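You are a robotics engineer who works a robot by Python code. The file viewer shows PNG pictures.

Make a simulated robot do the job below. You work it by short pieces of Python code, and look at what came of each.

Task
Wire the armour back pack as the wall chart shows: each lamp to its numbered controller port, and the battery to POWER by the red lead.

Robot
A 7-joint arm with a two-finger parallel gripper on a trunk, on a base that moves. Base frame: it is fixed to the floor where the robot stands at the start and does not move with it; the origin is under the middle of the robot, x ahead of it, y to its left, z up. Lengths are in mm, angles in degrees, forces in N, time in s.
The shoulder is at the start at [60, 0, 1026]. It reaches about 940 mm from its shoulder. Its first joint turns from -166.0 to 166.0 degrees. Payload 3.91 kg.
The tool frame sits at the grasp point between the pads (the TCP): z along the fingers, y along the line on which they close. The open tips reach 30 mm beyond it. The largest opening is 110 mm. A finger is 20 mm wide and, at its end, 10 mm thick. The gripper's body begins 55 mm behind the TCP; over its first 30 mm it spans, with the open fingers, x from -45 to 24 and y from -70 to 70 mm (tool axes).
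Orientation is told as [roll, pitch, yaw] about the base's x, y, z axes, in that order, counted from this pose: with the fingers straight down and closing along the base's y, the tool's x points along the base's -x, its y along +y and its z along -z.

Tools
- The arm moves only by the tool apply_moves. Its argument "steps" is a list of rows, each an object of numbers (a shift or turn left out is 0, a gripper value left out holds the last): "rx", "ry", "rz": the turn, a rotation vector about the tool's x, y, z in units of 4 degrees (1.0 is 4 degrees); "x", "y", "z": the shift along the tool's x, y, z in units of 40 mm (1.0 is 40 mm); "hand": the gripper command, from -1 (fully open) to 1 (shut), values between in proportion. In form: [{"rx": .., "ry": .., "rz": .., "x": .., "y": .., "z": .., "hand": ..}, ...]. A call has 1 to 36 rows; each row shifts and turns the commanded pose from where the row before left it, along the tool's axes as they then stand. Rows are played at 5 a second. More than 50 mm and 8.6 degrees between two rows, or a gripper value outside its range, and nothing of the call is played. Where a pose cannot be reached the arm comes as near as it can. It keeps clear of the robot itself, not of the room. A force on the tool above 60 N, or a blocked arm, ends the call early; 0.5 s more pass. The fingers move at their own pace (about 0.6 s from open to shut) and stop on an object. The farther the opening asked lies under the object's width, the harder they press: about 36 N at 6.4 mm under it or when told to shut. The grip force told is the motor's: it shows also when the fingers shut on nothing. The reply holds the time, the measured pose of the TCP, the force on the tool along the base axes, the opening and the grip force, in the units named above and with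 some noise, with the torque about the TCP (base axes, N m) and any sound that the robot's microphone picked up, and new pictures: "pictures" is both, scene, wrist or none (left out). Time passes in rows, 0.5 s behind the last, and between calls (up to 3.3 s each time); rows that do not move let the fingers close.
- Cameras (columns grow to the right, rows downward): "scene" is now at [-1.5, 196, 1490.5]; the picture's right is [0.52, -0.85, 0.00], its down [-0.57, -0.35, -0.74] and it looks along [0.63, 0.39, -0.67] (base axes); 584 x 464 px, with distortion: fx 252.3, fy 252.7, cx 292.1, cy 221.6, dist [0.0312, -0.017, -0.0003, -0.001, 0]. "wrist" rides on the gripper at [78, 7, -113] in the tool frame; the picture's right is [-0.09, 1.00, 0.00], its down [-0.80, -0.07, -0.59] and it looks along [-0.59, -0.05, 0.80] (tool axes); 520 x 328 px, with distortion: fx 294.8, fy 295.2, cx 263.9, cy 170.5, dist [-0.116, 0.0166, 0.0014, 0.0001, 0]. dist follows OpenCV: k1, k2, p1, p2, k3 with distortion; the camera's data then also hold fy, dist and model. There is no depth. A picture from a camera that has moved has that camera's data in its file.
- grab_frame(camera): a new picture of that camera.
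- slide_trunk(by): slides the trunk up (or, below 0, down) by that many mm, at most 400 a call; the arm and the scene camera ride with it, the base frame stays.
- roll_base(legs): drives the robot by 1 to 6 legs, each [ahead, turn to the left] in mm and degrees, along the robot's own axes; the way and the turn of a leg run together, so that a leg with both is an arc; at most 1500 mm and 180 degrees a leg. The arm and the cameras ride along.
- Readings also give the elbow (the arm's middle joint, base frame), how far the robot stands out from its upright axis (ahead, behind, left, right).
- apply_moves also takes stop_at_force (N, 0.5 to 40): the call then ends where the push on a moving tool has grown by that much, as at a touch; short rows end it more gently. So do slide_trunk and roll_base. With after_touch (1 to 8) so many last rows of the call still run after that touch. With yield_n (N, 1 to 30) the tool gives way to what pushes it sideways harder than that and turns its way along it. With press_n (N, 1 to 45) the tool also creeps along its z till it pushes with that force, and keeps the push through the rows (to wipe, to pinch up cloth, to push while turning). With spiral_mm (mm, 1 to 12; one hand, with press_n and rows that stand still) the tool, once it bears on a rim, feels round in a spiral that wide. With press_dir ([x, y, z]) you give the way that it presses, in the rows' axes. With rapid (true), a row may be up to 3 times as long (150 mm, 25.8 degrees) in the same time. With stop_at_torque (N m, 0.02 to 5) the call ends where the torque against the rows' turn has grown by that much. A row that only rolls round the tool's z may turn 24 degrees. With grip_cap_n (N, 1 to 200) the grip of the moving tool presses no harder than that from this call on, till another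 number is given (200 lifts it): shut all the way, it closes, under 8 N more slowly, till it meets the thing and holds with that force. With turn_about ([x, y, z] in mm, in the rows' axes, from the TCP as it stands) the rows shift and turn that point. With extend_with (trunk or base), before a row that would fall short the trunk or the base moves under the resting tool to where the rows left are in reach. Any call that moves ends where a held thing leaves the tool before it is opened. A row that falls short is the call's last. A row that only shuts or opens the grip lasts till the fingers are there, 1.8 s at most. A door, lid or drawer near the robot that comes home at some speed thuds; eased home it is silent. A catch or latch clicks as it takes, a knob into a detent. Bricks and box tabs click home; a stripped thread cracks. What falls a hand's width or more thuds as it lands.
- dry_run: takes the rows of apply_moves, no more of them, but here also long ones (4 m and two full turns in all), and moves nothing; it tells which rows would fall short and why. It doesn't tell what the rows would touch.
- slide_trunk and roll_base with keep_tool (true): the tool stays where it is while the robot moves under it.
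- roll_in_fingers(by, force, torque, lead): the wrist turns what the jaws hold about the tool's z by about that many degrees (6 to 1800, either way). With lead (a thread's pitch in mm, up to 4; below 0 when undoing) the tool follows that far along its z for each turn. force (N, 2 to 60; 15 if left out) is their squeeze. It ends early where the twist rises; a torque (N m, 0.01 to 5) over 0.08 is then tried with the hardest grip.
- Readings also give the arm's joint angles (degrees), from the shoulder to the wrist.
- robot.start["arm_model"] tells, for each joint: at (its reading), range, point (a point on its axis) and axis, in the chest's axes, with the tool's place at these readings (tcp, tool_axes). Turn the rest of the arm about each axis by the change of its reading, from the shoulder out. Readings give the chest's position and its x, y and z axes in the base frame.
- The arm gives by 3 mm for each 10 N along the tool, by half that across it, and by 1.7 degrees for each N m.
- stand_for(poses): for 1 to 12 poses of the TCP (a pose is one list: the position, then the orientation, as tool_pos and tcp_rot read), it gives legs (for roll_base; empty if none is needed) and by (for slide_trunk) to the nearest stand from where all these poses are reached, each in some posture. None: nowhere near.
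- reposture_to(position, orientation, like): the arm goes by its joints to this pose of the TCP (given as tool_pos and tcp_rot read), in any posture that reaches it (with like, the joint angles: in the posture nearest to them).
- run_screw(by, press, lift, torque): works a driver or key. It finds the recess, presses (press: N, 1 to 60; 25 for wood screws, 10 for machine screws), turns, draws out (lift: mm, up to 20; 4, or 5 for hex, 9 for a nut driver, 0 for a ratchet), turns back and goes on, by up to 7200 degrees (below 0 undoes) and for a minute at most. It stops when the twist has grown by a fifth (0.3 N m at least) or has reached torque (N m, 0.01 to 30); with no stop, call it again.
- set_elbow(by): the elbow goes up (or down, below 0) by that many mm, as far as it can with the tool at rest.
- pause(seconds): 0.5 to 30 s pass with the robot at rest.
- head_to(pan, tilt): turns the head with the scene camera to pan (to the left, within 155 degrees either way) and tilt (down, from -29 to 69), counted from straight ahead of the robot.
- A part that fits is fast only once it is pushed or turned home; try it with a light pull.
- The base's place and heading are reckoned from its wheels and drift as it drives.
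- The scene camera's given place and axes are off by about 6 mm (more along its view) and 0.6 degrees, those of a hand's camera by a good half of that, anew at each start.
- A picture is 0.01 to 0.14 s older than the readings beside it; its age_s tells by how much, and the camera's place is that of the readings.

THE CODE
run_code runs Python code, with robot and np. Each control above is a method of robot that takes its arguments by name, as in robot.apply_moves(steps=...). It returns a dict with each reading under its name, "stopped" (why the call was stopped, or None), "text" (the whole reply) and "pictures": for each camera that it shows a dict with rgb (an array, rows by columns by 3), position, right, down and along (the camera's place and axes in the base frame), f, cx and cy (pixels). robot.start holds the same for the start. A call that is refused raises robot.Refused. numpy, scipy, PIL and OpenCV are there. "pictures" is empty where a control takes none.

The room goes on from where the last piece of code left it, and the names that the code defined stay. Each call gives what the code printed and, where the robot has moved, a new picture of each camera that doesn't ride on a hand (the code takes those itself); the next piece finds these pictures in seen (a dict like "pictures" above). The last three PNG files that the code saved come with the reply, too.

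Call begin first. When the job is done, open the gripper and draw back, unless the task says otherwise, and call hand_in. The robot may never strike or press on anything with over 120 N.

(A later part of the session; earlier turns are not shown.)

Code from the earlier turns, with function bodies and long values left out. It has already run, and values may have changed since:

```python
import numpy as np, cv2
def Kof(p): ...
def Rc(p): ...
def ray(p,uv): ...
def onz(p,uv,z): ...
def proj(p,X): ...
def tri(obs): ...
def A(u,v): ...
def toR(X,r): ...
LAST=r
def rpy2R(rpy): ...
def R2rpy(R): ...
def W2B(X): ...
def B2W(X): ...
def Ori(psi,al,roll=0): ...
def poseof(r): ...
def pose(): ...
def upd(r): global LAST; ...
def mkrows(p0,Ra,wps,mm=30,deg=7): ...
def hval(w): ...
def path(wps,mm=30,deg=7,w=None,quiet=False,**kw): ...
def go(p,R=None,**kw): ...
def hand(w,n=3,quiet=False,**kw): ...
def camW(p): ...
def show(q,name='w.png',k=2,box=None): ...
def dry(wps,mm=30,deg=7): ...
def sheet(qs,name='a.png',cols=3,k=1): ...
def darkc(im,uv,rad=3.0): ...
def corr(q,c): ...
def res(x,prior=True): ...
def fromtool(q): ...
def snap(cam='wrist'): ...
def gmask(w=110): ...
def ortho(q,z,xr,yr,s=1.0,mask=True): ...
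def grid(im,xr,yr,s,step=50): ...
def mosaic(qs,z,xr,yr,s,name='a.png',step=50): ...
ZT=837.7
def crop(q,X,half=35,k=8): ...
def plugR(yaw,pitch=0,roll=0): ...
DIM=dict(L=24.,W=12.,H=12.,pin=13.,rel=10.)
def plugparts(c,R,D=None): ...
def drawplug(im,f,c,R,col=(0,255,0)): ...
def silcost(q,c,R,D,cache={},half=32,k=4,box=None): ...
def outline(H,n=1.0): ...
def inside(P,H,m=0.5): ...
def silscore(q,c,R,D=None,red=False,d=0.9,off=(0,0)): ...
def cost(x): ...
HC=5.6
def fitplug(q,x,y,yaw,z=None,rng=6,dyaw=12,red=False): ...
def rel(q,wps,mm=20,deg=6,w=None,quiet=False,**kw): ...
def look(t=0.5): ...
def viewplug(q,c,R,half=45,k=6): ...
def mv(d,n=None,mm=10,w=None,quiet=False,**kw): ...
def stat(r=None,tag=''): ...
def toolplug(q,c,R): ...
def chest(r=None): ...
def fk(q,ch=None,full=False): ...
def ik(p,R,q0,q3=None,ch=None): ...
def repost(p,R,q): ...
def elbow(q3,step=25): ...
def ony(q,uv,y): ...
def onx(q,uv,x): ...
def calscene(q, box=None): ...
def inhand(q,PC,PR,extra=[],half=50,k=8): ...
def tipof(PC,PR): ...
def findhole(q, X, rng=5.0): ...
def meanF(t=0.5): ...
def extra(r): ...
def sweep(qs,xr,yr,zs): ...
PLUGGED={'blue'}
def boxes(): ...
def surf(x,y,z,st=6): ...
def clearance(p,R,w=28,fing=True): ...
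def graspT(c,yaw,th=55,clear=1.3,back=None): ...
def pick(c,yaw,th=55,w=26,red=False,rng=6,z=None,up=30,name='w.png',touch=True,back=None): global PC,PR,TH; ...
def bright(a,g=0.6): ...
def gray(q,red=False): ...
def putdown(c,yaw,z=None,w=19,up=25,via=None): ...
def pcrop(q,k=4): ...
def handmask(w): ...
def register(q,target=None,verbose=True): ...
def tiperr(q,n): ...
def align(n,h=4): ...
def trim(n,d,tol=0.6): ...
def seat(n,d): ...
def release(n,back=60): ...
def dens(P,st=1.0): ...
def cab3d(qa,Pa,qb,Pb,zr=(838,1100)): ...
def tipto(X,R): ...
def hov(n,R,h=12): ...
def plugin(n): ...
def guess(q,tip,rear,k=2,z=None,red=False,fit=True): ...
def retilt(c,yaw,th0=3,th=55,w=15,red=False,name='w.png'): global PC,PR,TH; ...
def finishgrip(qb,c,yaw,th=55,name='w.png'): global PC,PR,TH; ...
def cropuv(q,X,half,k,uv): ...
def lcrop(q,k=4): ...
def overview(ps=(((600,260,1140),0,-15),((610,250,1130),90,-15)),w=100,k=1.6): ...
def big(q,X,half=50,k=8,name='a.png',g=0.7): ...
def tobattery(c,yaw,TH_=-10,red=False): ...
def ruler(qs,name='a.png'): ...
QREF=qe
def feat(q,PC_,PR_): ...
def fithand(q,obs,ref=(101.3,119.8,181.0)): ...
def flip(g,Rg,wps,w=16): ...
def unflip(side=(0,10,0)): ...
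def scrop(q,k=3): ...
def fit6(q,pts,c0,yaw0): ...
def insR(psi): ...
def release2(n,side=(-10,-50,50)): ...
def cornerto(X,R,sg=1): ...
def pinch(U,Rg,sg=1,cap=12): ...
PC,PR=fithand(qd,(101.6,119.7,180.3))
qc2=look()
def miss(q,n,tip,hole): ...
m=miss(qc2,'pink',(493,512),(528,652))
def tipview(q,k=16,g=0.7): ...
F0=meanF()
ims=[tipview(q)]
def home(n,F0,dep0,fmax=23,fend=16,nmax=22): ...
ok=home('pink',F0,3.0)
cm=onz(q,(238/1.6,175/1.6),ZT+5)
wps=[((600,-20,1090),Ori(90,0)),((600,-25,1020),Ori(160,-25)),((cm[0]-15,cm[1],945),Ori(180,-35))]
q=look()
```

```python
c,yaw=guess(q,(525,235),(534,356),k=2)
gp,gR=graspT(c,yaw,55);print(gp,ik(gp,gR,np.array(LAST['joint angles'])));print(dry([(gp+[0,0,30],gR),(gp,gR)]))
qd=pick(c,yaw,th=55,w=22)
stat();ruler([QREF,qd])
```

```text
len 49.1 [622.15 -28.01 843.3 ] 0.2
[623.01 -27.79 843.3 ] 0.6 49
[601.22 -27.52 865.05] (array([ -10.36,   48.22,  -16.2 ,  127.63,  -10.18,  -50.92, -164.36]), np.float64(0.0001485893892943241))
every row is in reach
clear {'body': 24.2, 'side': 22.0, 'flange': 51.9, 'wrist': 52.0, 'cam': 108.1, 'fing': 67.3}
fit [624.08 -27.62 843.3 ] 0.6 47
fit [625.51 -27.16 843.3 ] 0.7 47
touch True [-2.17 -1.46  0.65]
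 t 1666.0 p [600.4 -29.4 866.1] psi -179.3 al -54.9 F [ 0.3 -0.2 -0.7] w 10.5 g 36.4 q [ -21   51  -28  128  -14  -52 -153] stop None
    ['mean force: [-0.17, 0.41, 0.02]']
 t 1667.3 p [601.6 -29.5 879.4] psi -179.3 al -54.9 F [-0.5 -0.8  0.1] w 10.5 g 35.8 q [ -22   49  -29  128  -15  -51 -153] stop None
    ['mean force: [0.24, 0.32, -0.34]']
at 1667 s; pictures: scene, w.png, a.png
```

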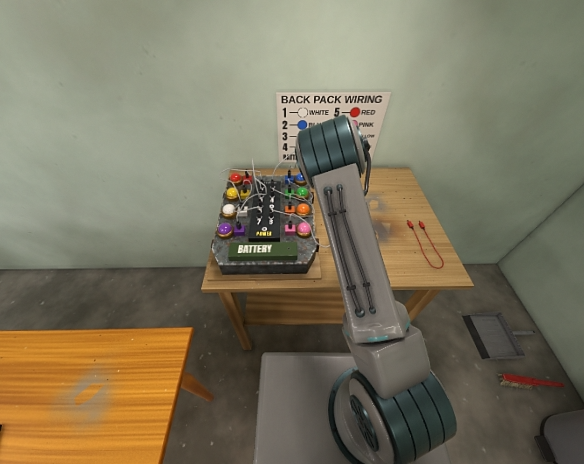

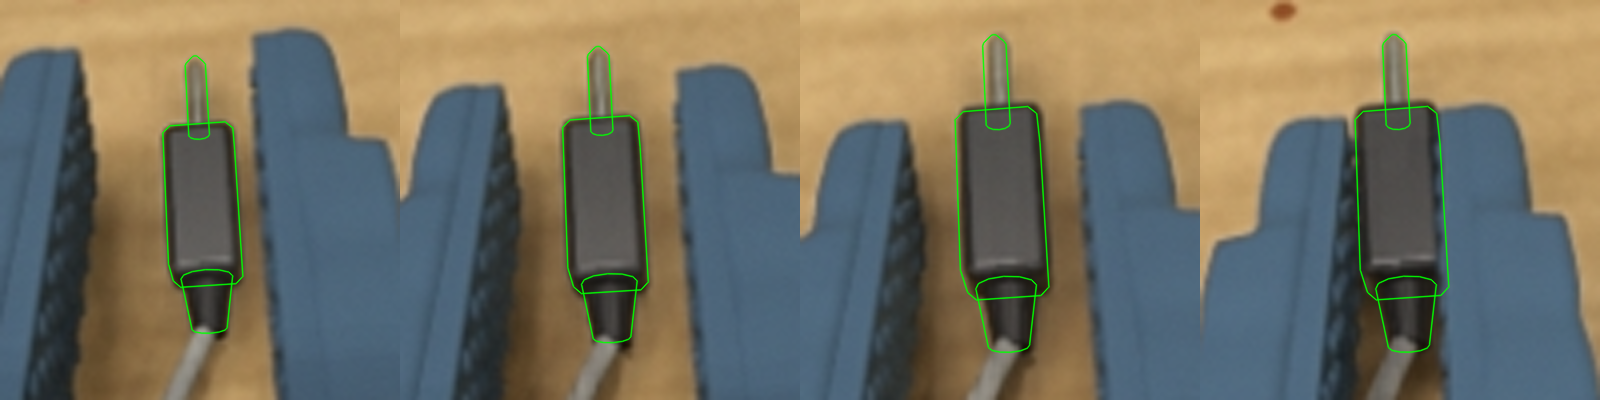

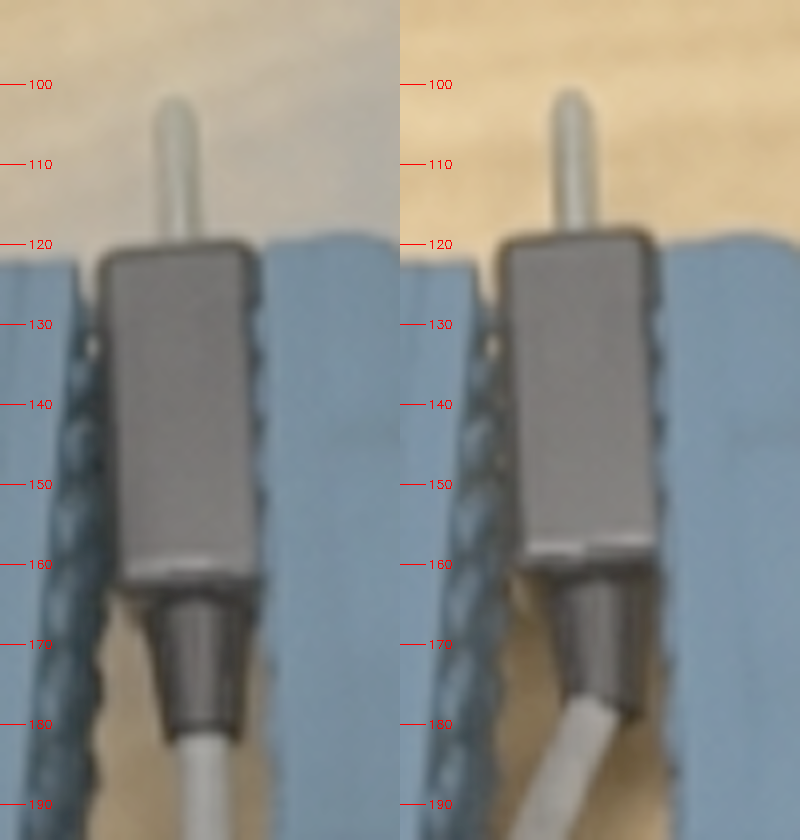

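```python
PC,PR=fithand(qd,(100.4,118.3,178.9))
go((605,-30,950),Ori(165,-42),mm=15)
RI=insR(35)
wps=[((595,0,1010),Ori(120,-15)),((580,50,1050),Ori(70,15)),((570,130,1065),RI)]
print(dry(wps))
r=path(wps,mm=15,deg=6);q=look(.5);s=snap('scene');sheet([scrop(s,3)],'s.png',cols=1);show(q,'w.png',1.6)
```

```text
hand [ 0.98  1.18 -0.03] [-0.03 -0.01  0.03  0.29 -0.04]
 t 1668.8 p [604.5 -28.2 950.5] psi 164.6 al -41.7 F [-1.5  0.4 -0.5] w 10.5 g 35.9 q [ -28   35  -32  124  -11  -14 -146] stop None
every row is in reach
 t 1674.6 p [ 567.2  128.2 1063.7] psi 35.3 al 33.8 F [ 0.1  0.3 -0.9] w 10.5 g 36.1 q [-34  18 -29 118  60  27 -77] stop None
at 1675 s; pictures: scene, s.png, w.png
```

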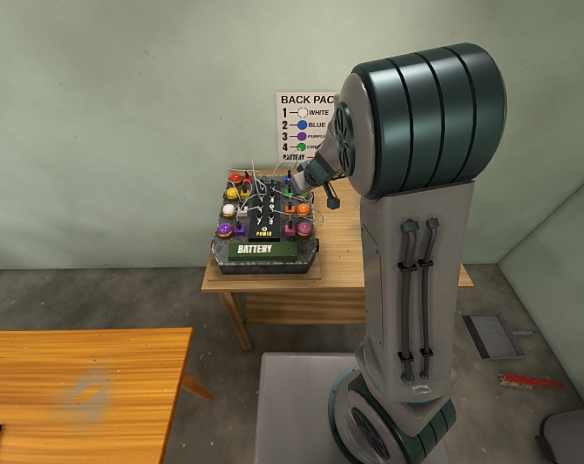

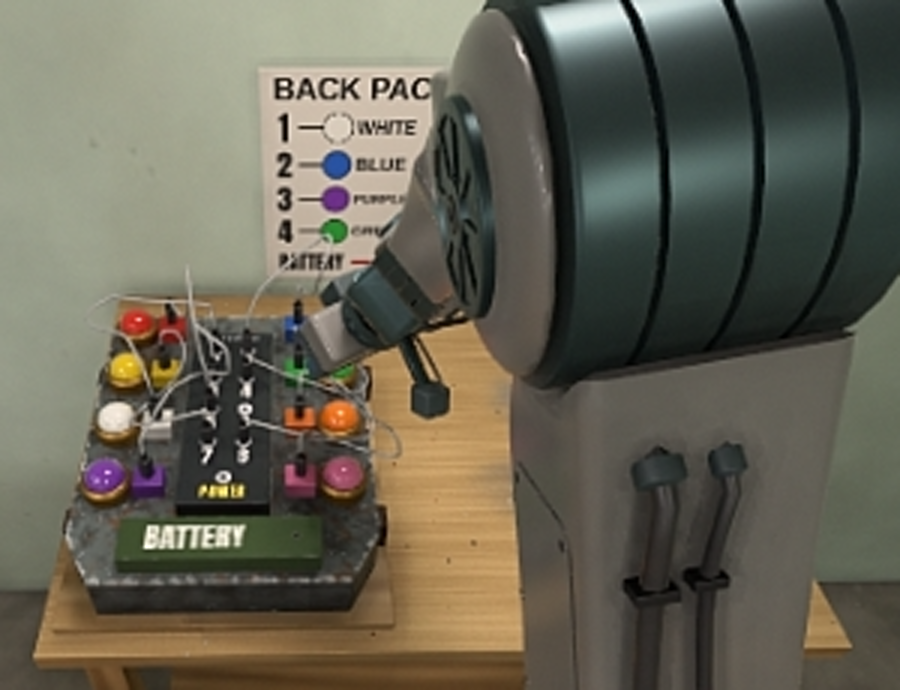

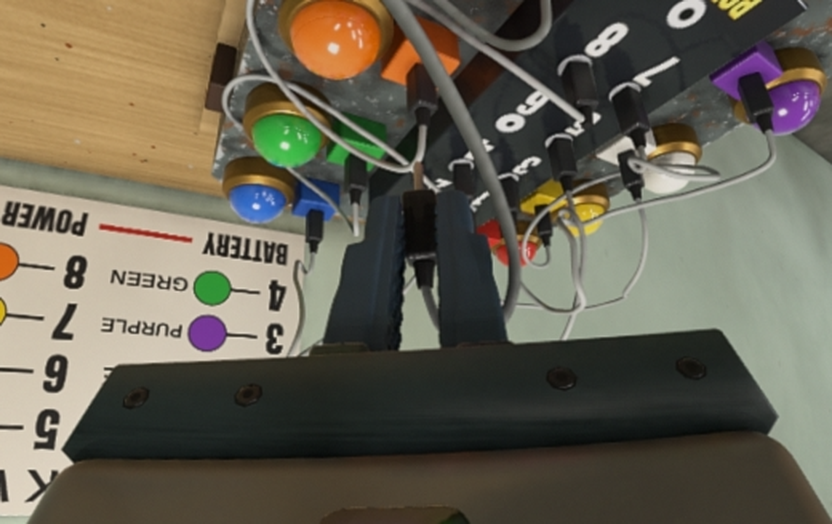

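```python
RI=insR(70)
wps=[((585,150,1070),RI),(hov('p6',RI,50)+[-8,-10,0],RI)]
print(dry(wps+[(hov('p6',RI,-15),RI)]),clearance(hov('p6',RI,-15),RI,18))
r=path(wps,mm=10,deg=5,stop_at_force=3.5);q=look(.5);s=snap('scene');sheet([scrop(s,3)],'s.png',cols=1);show(q,'w.png',2)
```

```text
every row is in reach {'body': 40.3, 'side': 60.7, 'flange': 71.2, 'wrist': 119.1, 'cam': 58.3, 'fing': 4.5}
 t 1679.3 p [ 600.3  193.3 1044.7] psi 69.8 al 33.7 F [ 0.1 -0.  -0.1] w 10.5 g 36.0 q [ -28   30  -23  101   59   49 -101] stop None
at 1680 s; pictures: scene, s.png, w.png
```

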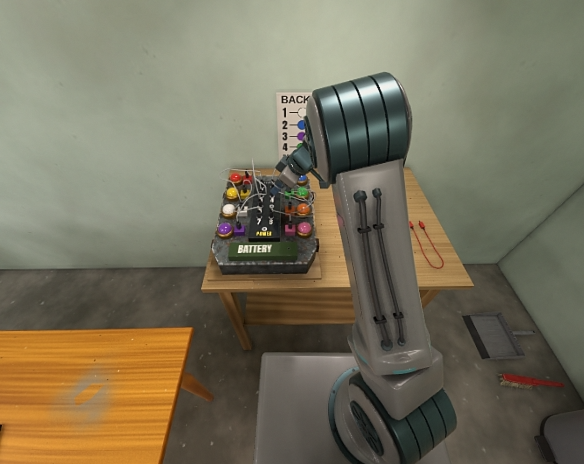

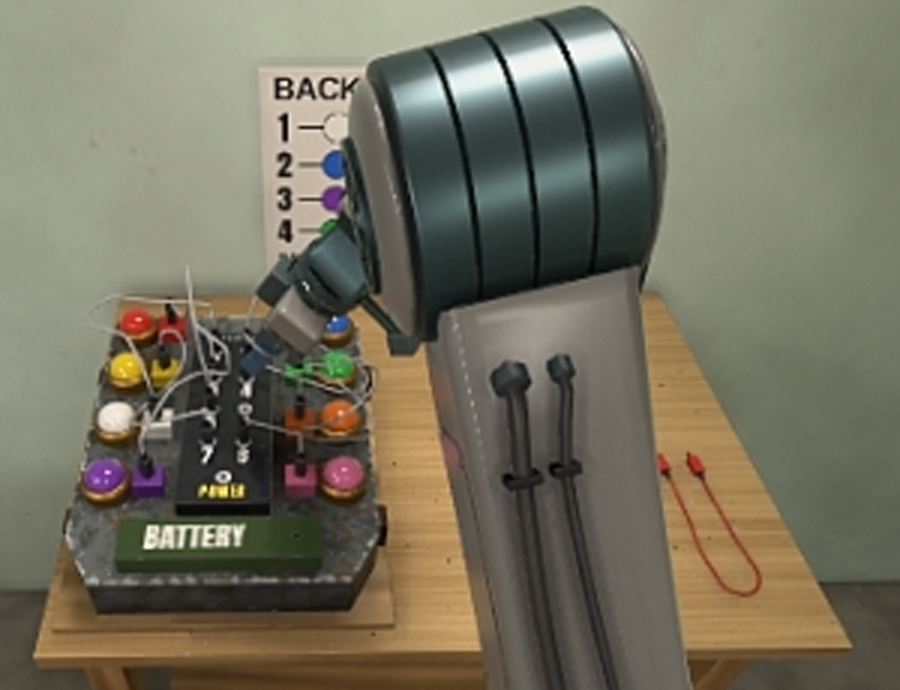

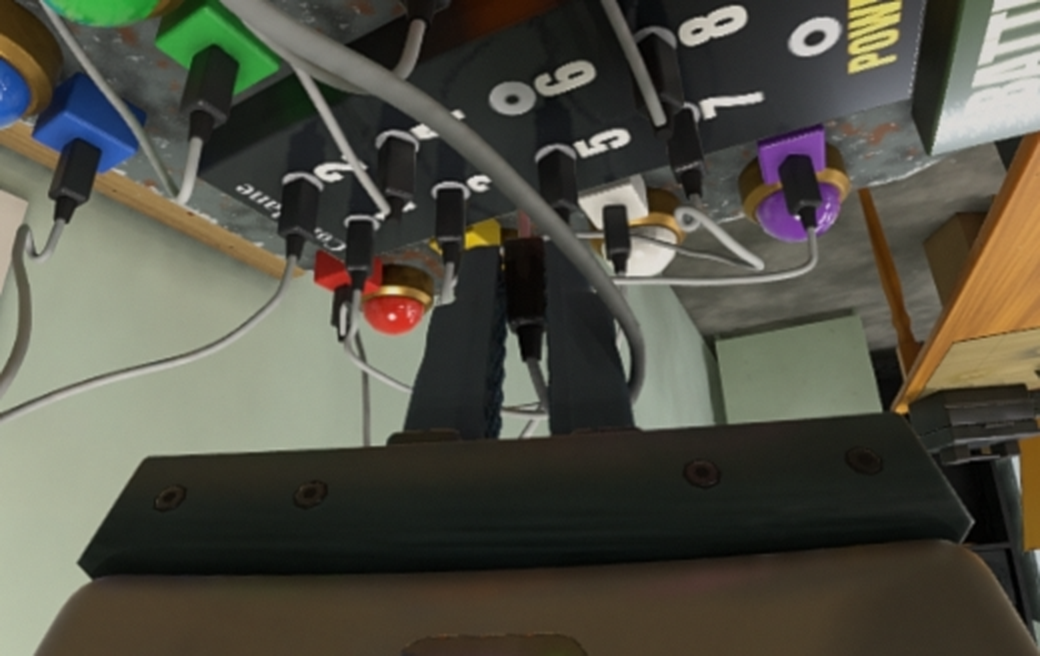

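```python
r=path([(hov('p6',RI,14),RI)],mm=5,deg=5,stop_at_force=3.5);q=look(.5);s=snap('scene');sheet([scrop(s,3)],'s.png',cols=1);show(q,'w.png',2);print(meanF())
```

```text
t 1685.5 p [ 608.5  206.  1008.1] psi 70.4 al 34.2 F [0.2 0.  0.1] w 10.5 g 36.2 q [ -26   35  -20  100   62   47 -105] stop None
[ 0.27 -0.45  0.04]
at 1686 s; pictures: scene, s.png, w.png
```

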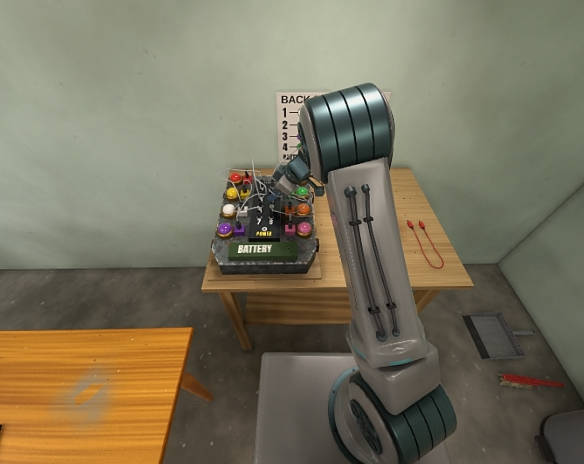

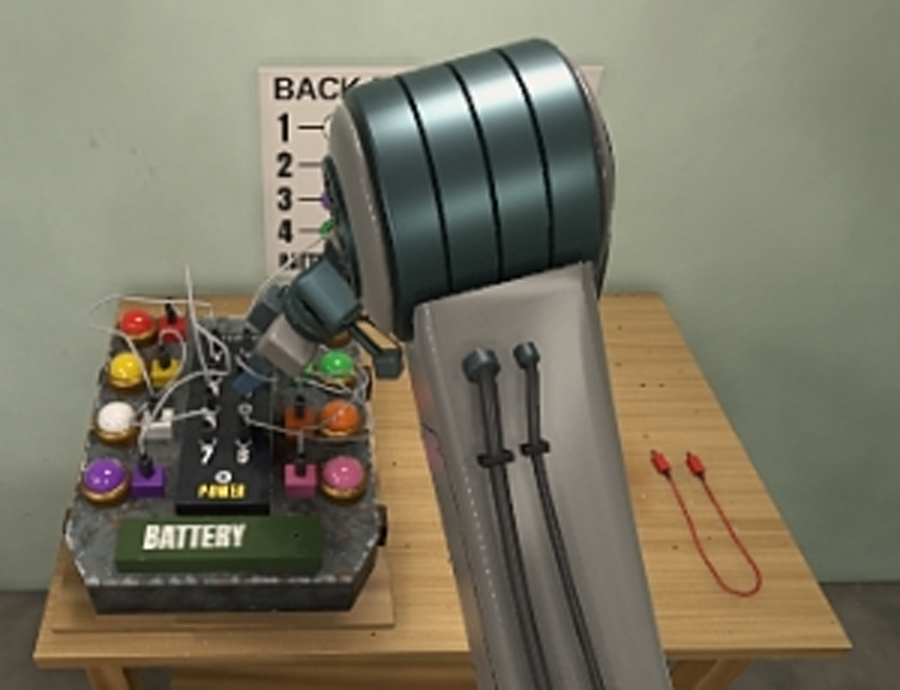

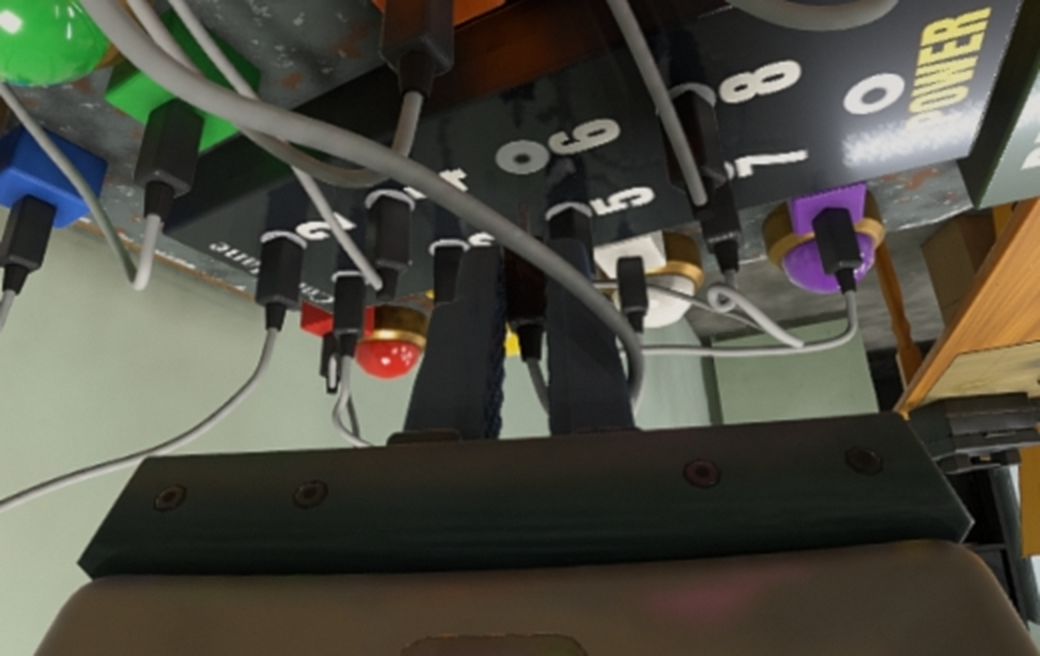

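```python
def feel(n,steps=9,st=1.3,lim=2.2):
    F0=meanF();ims=[tipview(snap(),12)]
    for i in range(steps):
        mv([0,0,-st],quiet=True);F=meanF()-F0;print(F,pose()[0]);qq=snap()
        ims.append(tipview(qq,12))
        if F[2]>lim: break
    sheet(ims[-6:],'a.png',cols=3);return F0,qq
PLUGGED.add('P')
d=align('p6');d=trim('p6',d)
F0,qc=feel('p6',steps=int(np.ceil((-d[2]+4)/1.3)))
PLUGGED.discard('P')
```

```text
reg [ 1.51 -1.16 -0.64 -0.03 -0.03 -0.01] {'p6': 0.0}
err [ -1.95  -3.51 -12.97]
reg [ 0.08 -0.63 -0.82 -0.02  0.   -0.  ] {'p6': 0.0}
err [-0.4  -0.31 -4.29]
[-0.02  0.08  0.25] [607.79 201.34 997.9 ]
[-0.69  0.51  0.28] [606.94 200.99 997.1 ]
[-0.24  0.    0.12] [607.12 201.24 996.9 ]
[ 0.03 -0.05  0.13] [607.09 201.78 994.8 ]
[-0.5   0.04  0.67] [607.84 202.17 993.6 ]
[0.38 1.12 3.07] [607.27 202.03 993.2 ]
at 1696 s; pictures: scene, w.png, a.png
```

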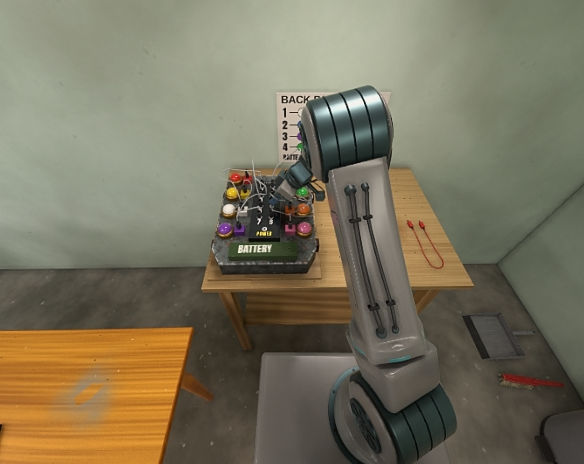

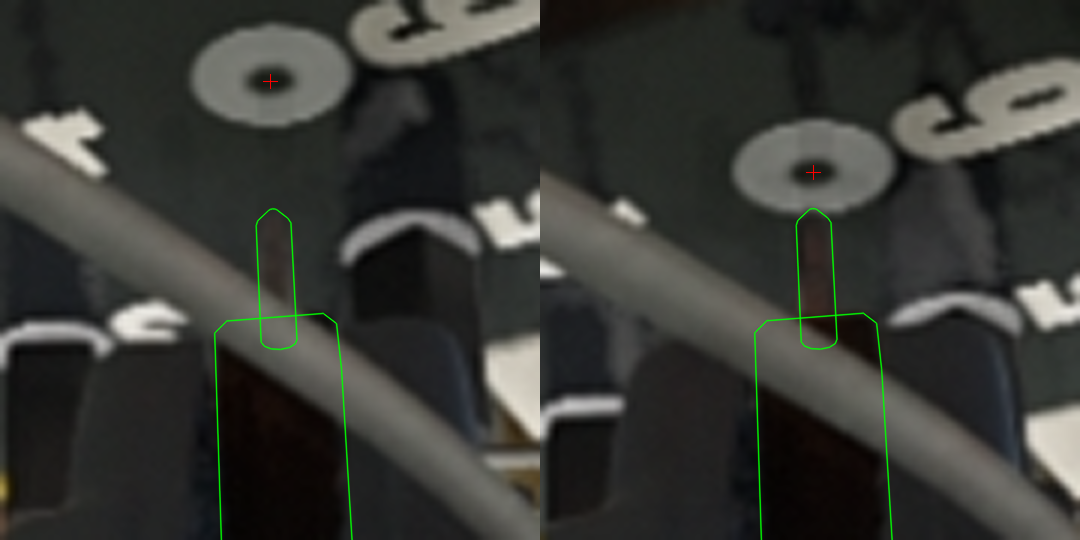

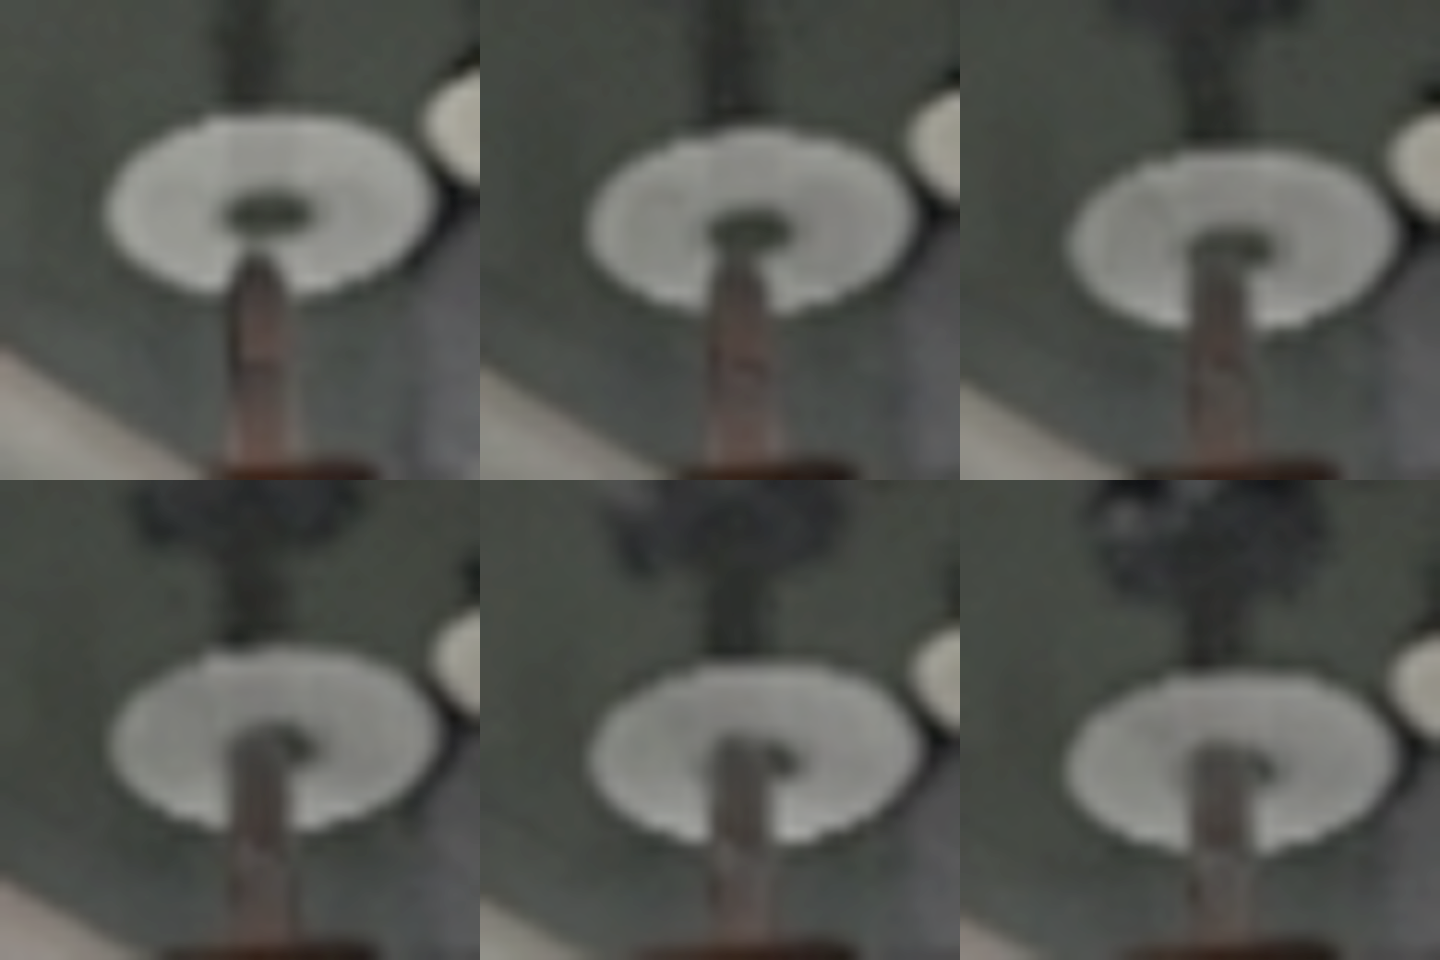

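```python
m=miss(qc,'p6',(260*2,259*2),(272*2,285*2));print(m)
mv([0,0,2.5],quiet=True);mv([m[0]*.85,m[1]*.85,0],quiet=True)
F0,qc=feel('p6',steps=5)
```

```text
[0.47 2.5  0.  ]
[-0.47 -0.24  0.06] [608.56 205.4  993.5 ]
[-0.11 -0.33  0.31] [608.22 204.67 991.4 ]
[-0.79 -1.29  1.1 ] [608.6  204.23 992.  ]
[-0.67 -2.09  1.72] [608.5  204.58 991.1 ]
[-0.07 -1.23  2.93] [607.25 203.61 991.  ]
at 1703 s; pictures: scene, a.png
```

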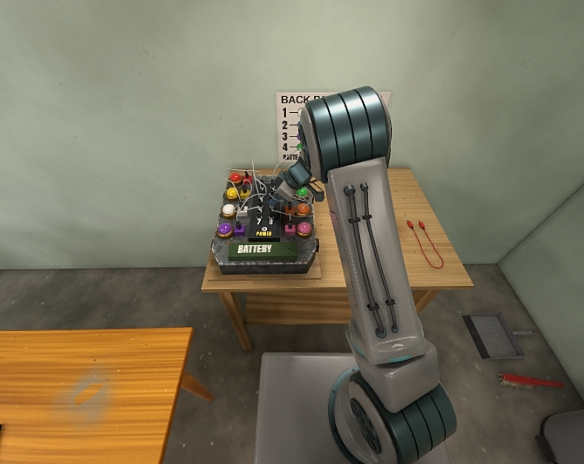

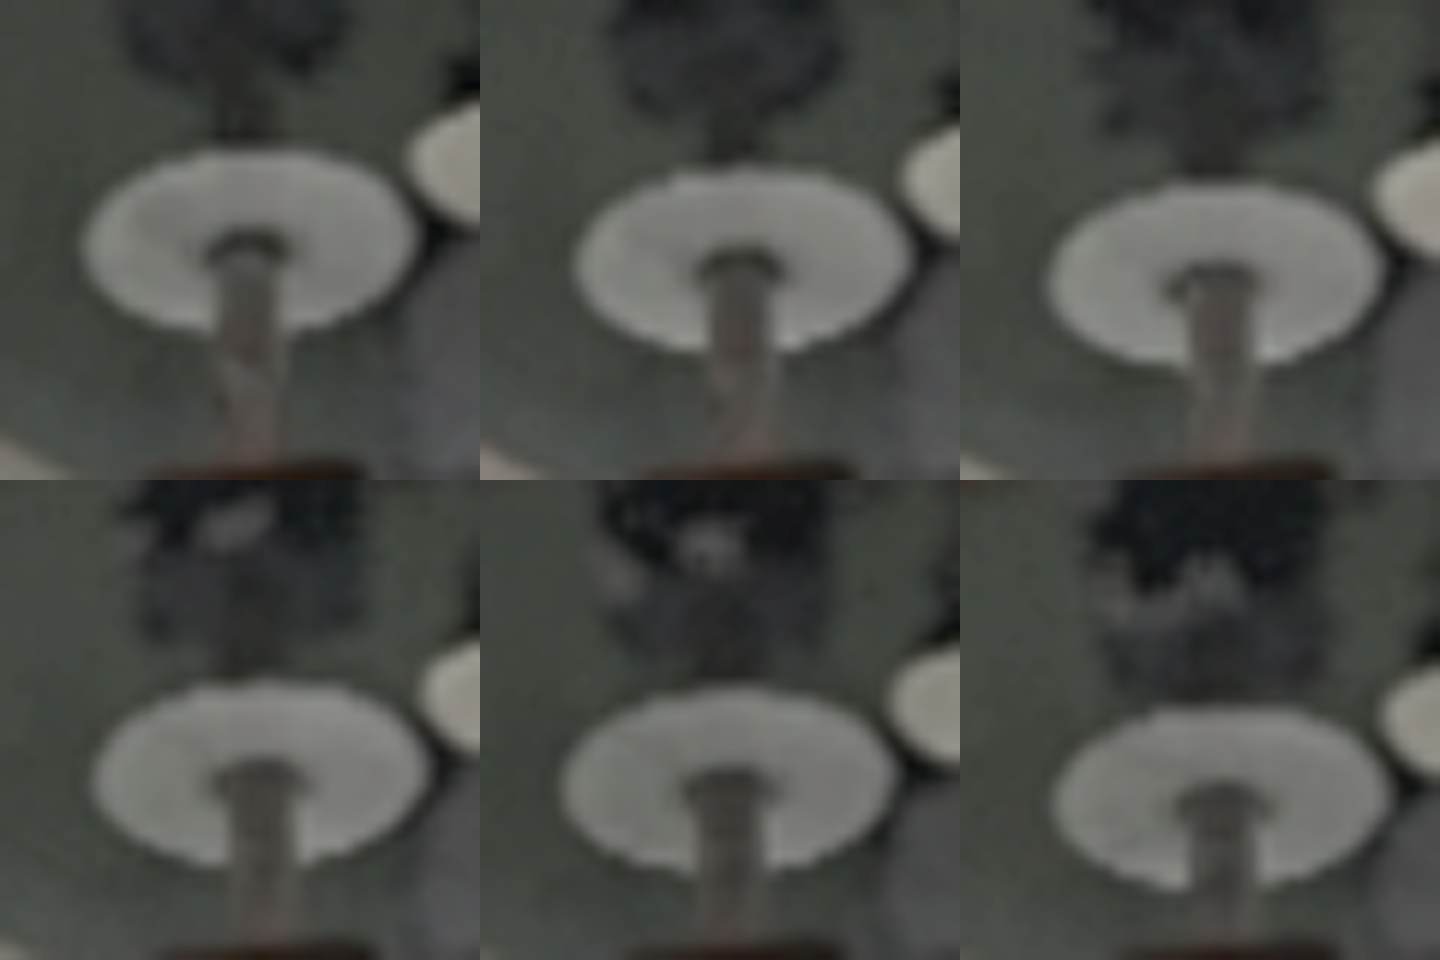

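```python
ok=home('p6',F0,4.0);print(ok)
if ok:
    PLUGGED.add('p6');hand(17,quiet=True);q0=snap()
    r=mv(-pose()[1][:,2]*60,mm=6,stop_at_force=3.5)
    q=look();sheet([q0,q],'a.png',cols=2,k=1.6);s=snap('scene');sheet([scrop(s,3)],'s.png',cols=1)
```

```text
6 ['heard: snap'] [-0.6  -0.87  8.86]
[(7.9, 2.7), (9.3, 4.7), (9.8, 6.9), (9.8, 8.4), (9.6, 11.2), (14.2, 8.9), (14.4, 8.9), (14.8, 11.7), (14.4, 13.6), (14.4, 16.0)] [ 0.16  0.8  16.02]
pull [-1.18 -0.33 -4.97] depth 14.5
True
 t 1719.6 p [ 598.5  172.4 1028.9] psi 70.4 al 34.1 F [-0.4 -0.9 -0.3] w 16.7 g 0.0 q [ -24   31  -22  103   60   49 -106] stop None
at 1720 s; pictures: scene, w.png, a.png, s.png
```

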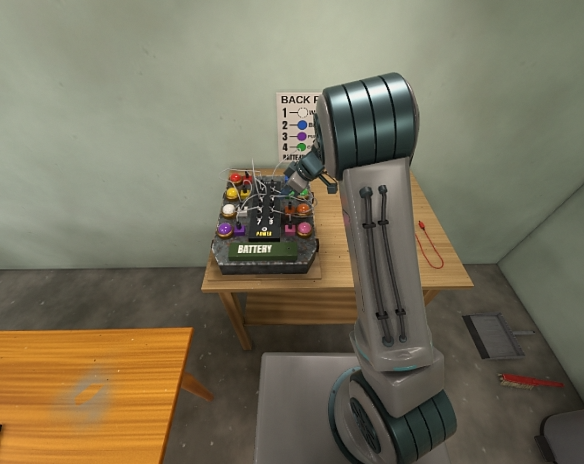

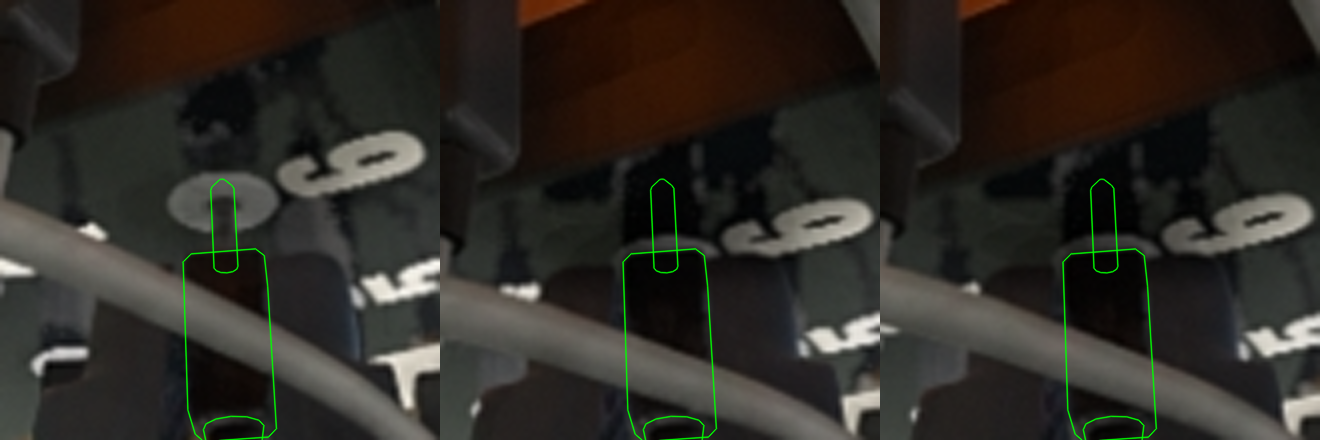

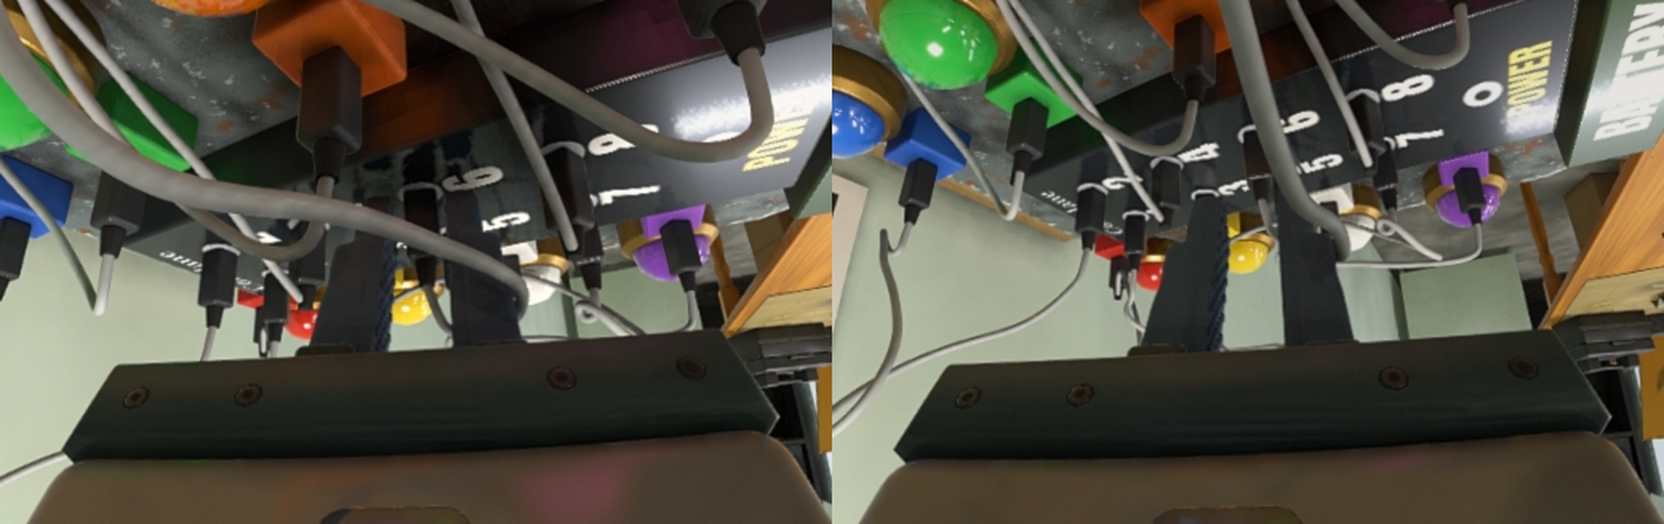

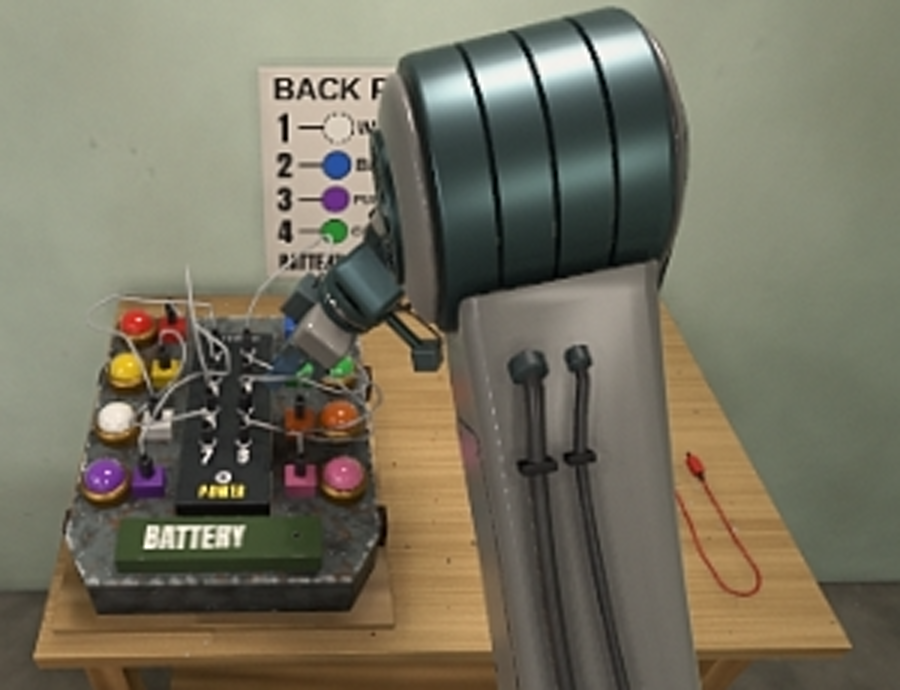

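```python
r=mv([4,-12,45],mm=6,stop_at_force=3);q0=look()
if not r['stopped']:
    r=mv([0,-40,50],mm=10,stop_at_force=3)
if not r['stopped']:
    go((520,170,1150),Ori(10,5),w=60,quiet=True);q=look();qP1=q
    sheet([q0,q],'a.png',cols=2,k=1.6);s=snap('scene');sheet([scrop(s,3)],'s.png',cols=1);stat()
```

```text
t 1722.4 p [ 602.5  159.8 1075.3] psi 70.4 al 34.1 F [-0.2  0.2 -0.2] w 16.7 g 0.1 q [ -24   28  -23  100   55   54 -100] stop None
 t 1725.9 p [ 600.2  119.1 1125.2] psi 70.4 al 34.1 F [ 0.1  0.5 -0.3] w 16.7 g 0.0 q [-22  24 -27  97  51  61 -98] stop None
 t 1728.8 p [ 521.5  169.8 1150. ] psi 9.9 al 5.1 F [ 0.5 -0.4  0.9] w 59.9 g 0.0 q [-60  21 -50  97  17  65  -4] stop None
    ['mean force: [0.08, 0.26, -0.16]']
at 1729 s; pictures: scene, a.png, s.png
```

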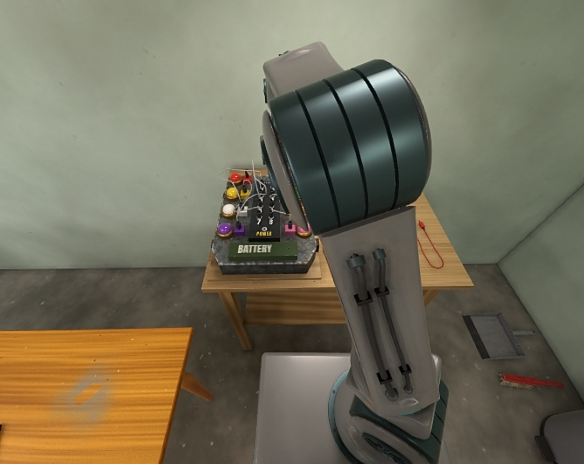

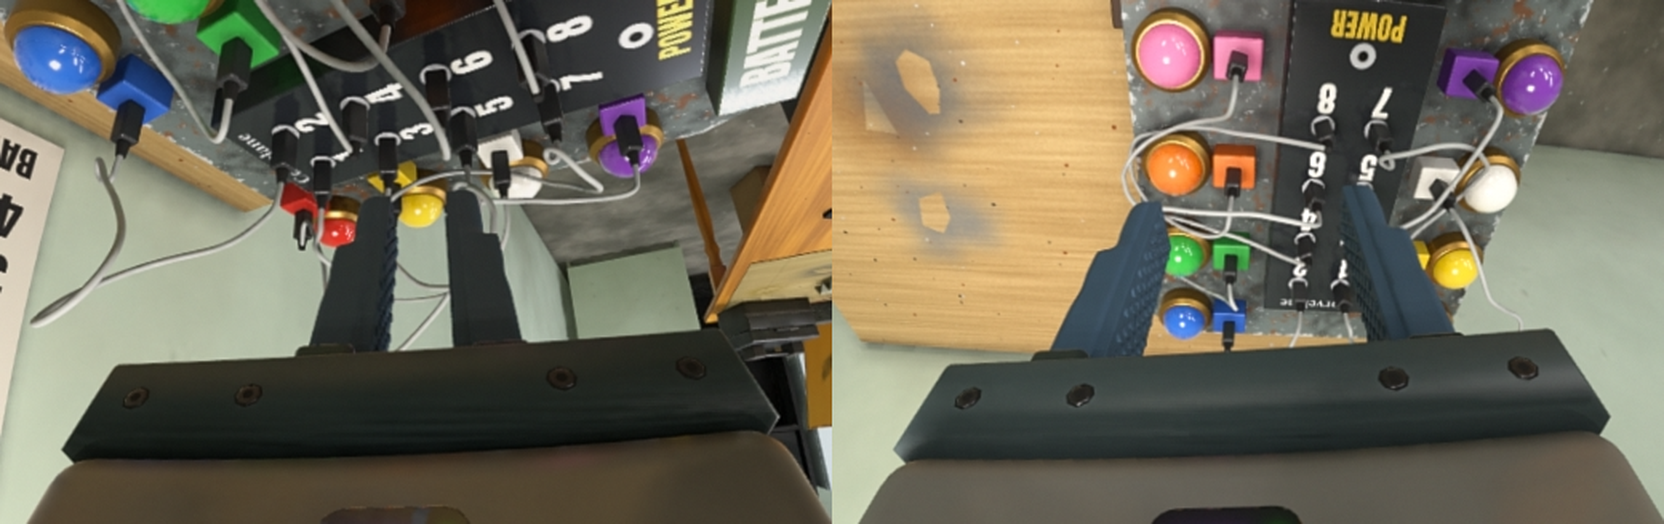

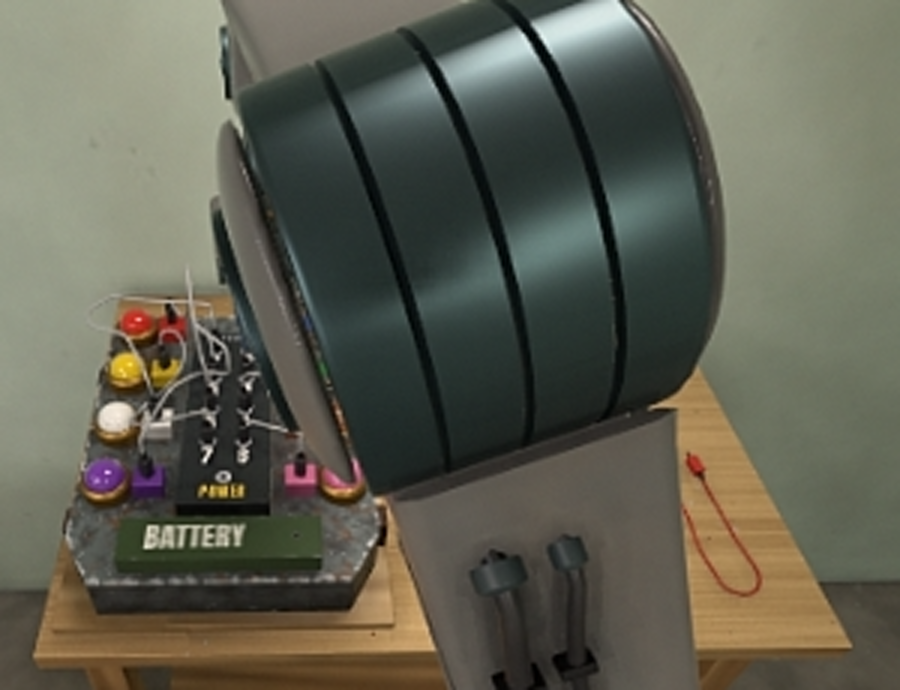

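```python
go((600,0,1130),Ori(-10,5),quiet=True);elbow(-15)
wps=[((620,-200,1080),Ori(-70,0)),((615,-270,1000),Ori(-140,-15)),((600,-290,940),Ori(-172,-35))]
print(dry(wps))
r=path(wps,mm=25,deg=7,w=70);qa=look();show(qa,'w.png',2)
print(DIM,HC)
```

```text
t 1733.0 p [ 596.9    2.8 1129.4] psi -9.8 al 4.5 F [ 0.   0.  -0.5] w 59.9 g 0.0 q [-12  24 -16  89   7  64   5] stop None
every row is in reach
 t 1738.7 p [ 599.8 -290.3  940.3] psi -172.3 al -35.1 F [-0.2 -0.2  0. ] w 69.7 g 0.0 q [ 20  42 -21 102  80  36  72] stop None
{'L': 25.2, 'W': 11.6, 'H': 11.6, 'pin': 14.8, 'rel': 8.6} 5.6
at 1739 s; pictures: scene, w.png
```

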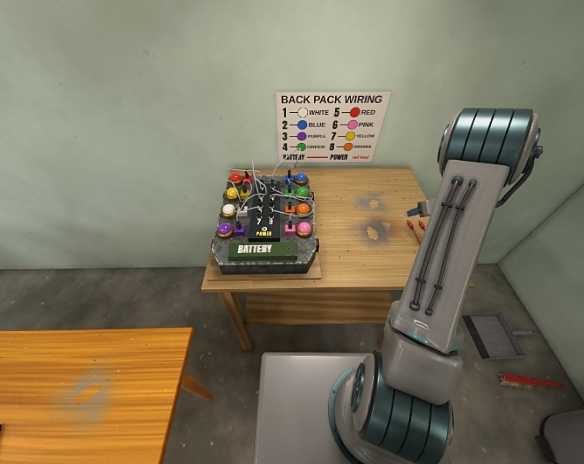

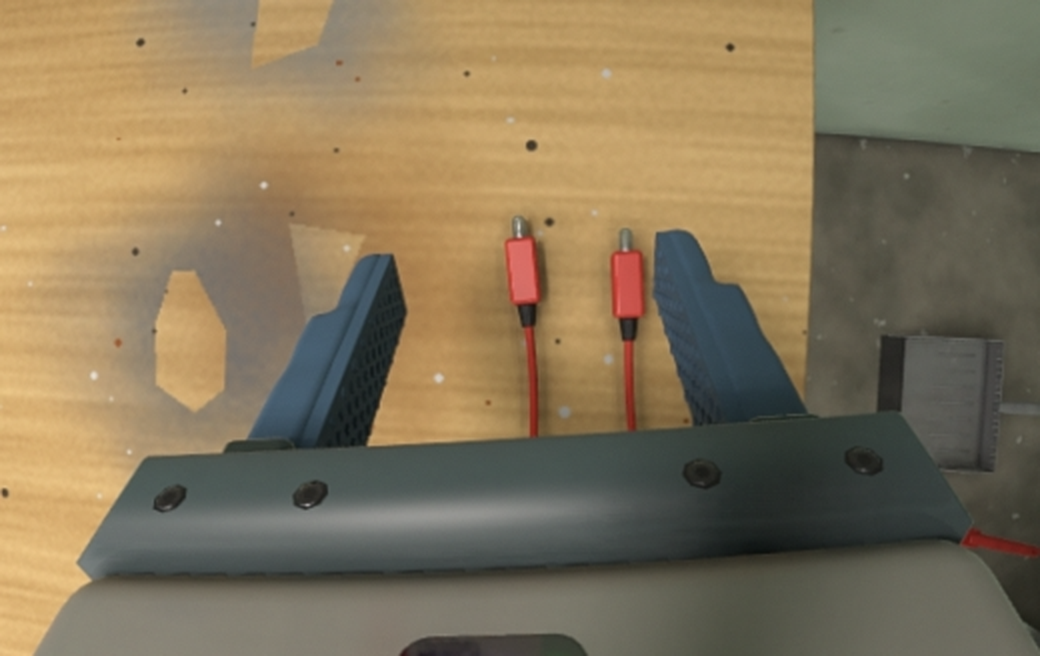

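```python
a=onz(qa,(519/2,215/2),ZT+6.5);b=onz(qa,(529/2,326/2),ZT+6.5);print(a,b,np.linalg.norm(a-b))
cr=(a+b)/2;yr=np.degrees(np.arctan2(*(a-b)[1::-1]));print(cr,yr)
R1=Ori(yr-180,-35);go(np.r_[cr[:2]-40*plugR(yr)[:2,0],888],R1,w=100,mm=15);q1=look();big(q1,cr,half=50,k=10,name='a.png',g=0.9)
R2=Ori(yr-90,25);p2=np.r_[cr[:2]-0*plugR(yr)[:2,1],905];print(clearance(p2,R2,100))
path([(np.r_[cr[:2],950],Ori(yr-135,-5)),(p2,R2)],mm=15);q2=look();big(q2,cr,half=50,k=10,name='b.png',g=0.9)
```

```text
[ 646.95 -279.83  844.2 ] [ 603.01 -286.8   844.2 ] 44.48488592480086
[ 624.98 -283.31  844.2 ] 9.010969499363084
 t 1740.5 p [ 583.8 -290.9  889.6] psi -171.1 al -35.1 F [-0.7  0.8 -0.5] w 99.8 g 0.0 q [ 24  46 -18 104  88  35  60] stop None
{'body': 107.0, 'side': 127.3, 'flange': 141.0, 'wrist': 184.5, 'cam': 116.3, 'fing': 99.0}
 t 1744.7 p [ 626.5 -284.4  903.4] psi -80.7 al 24.4 F [-0.4  0.2 -0.6] w 99.8 g 0.1 q [ -4  56 -39  85  17  35  51] stop None
at 1745 s; pictures: scene, a.png, b.png
```

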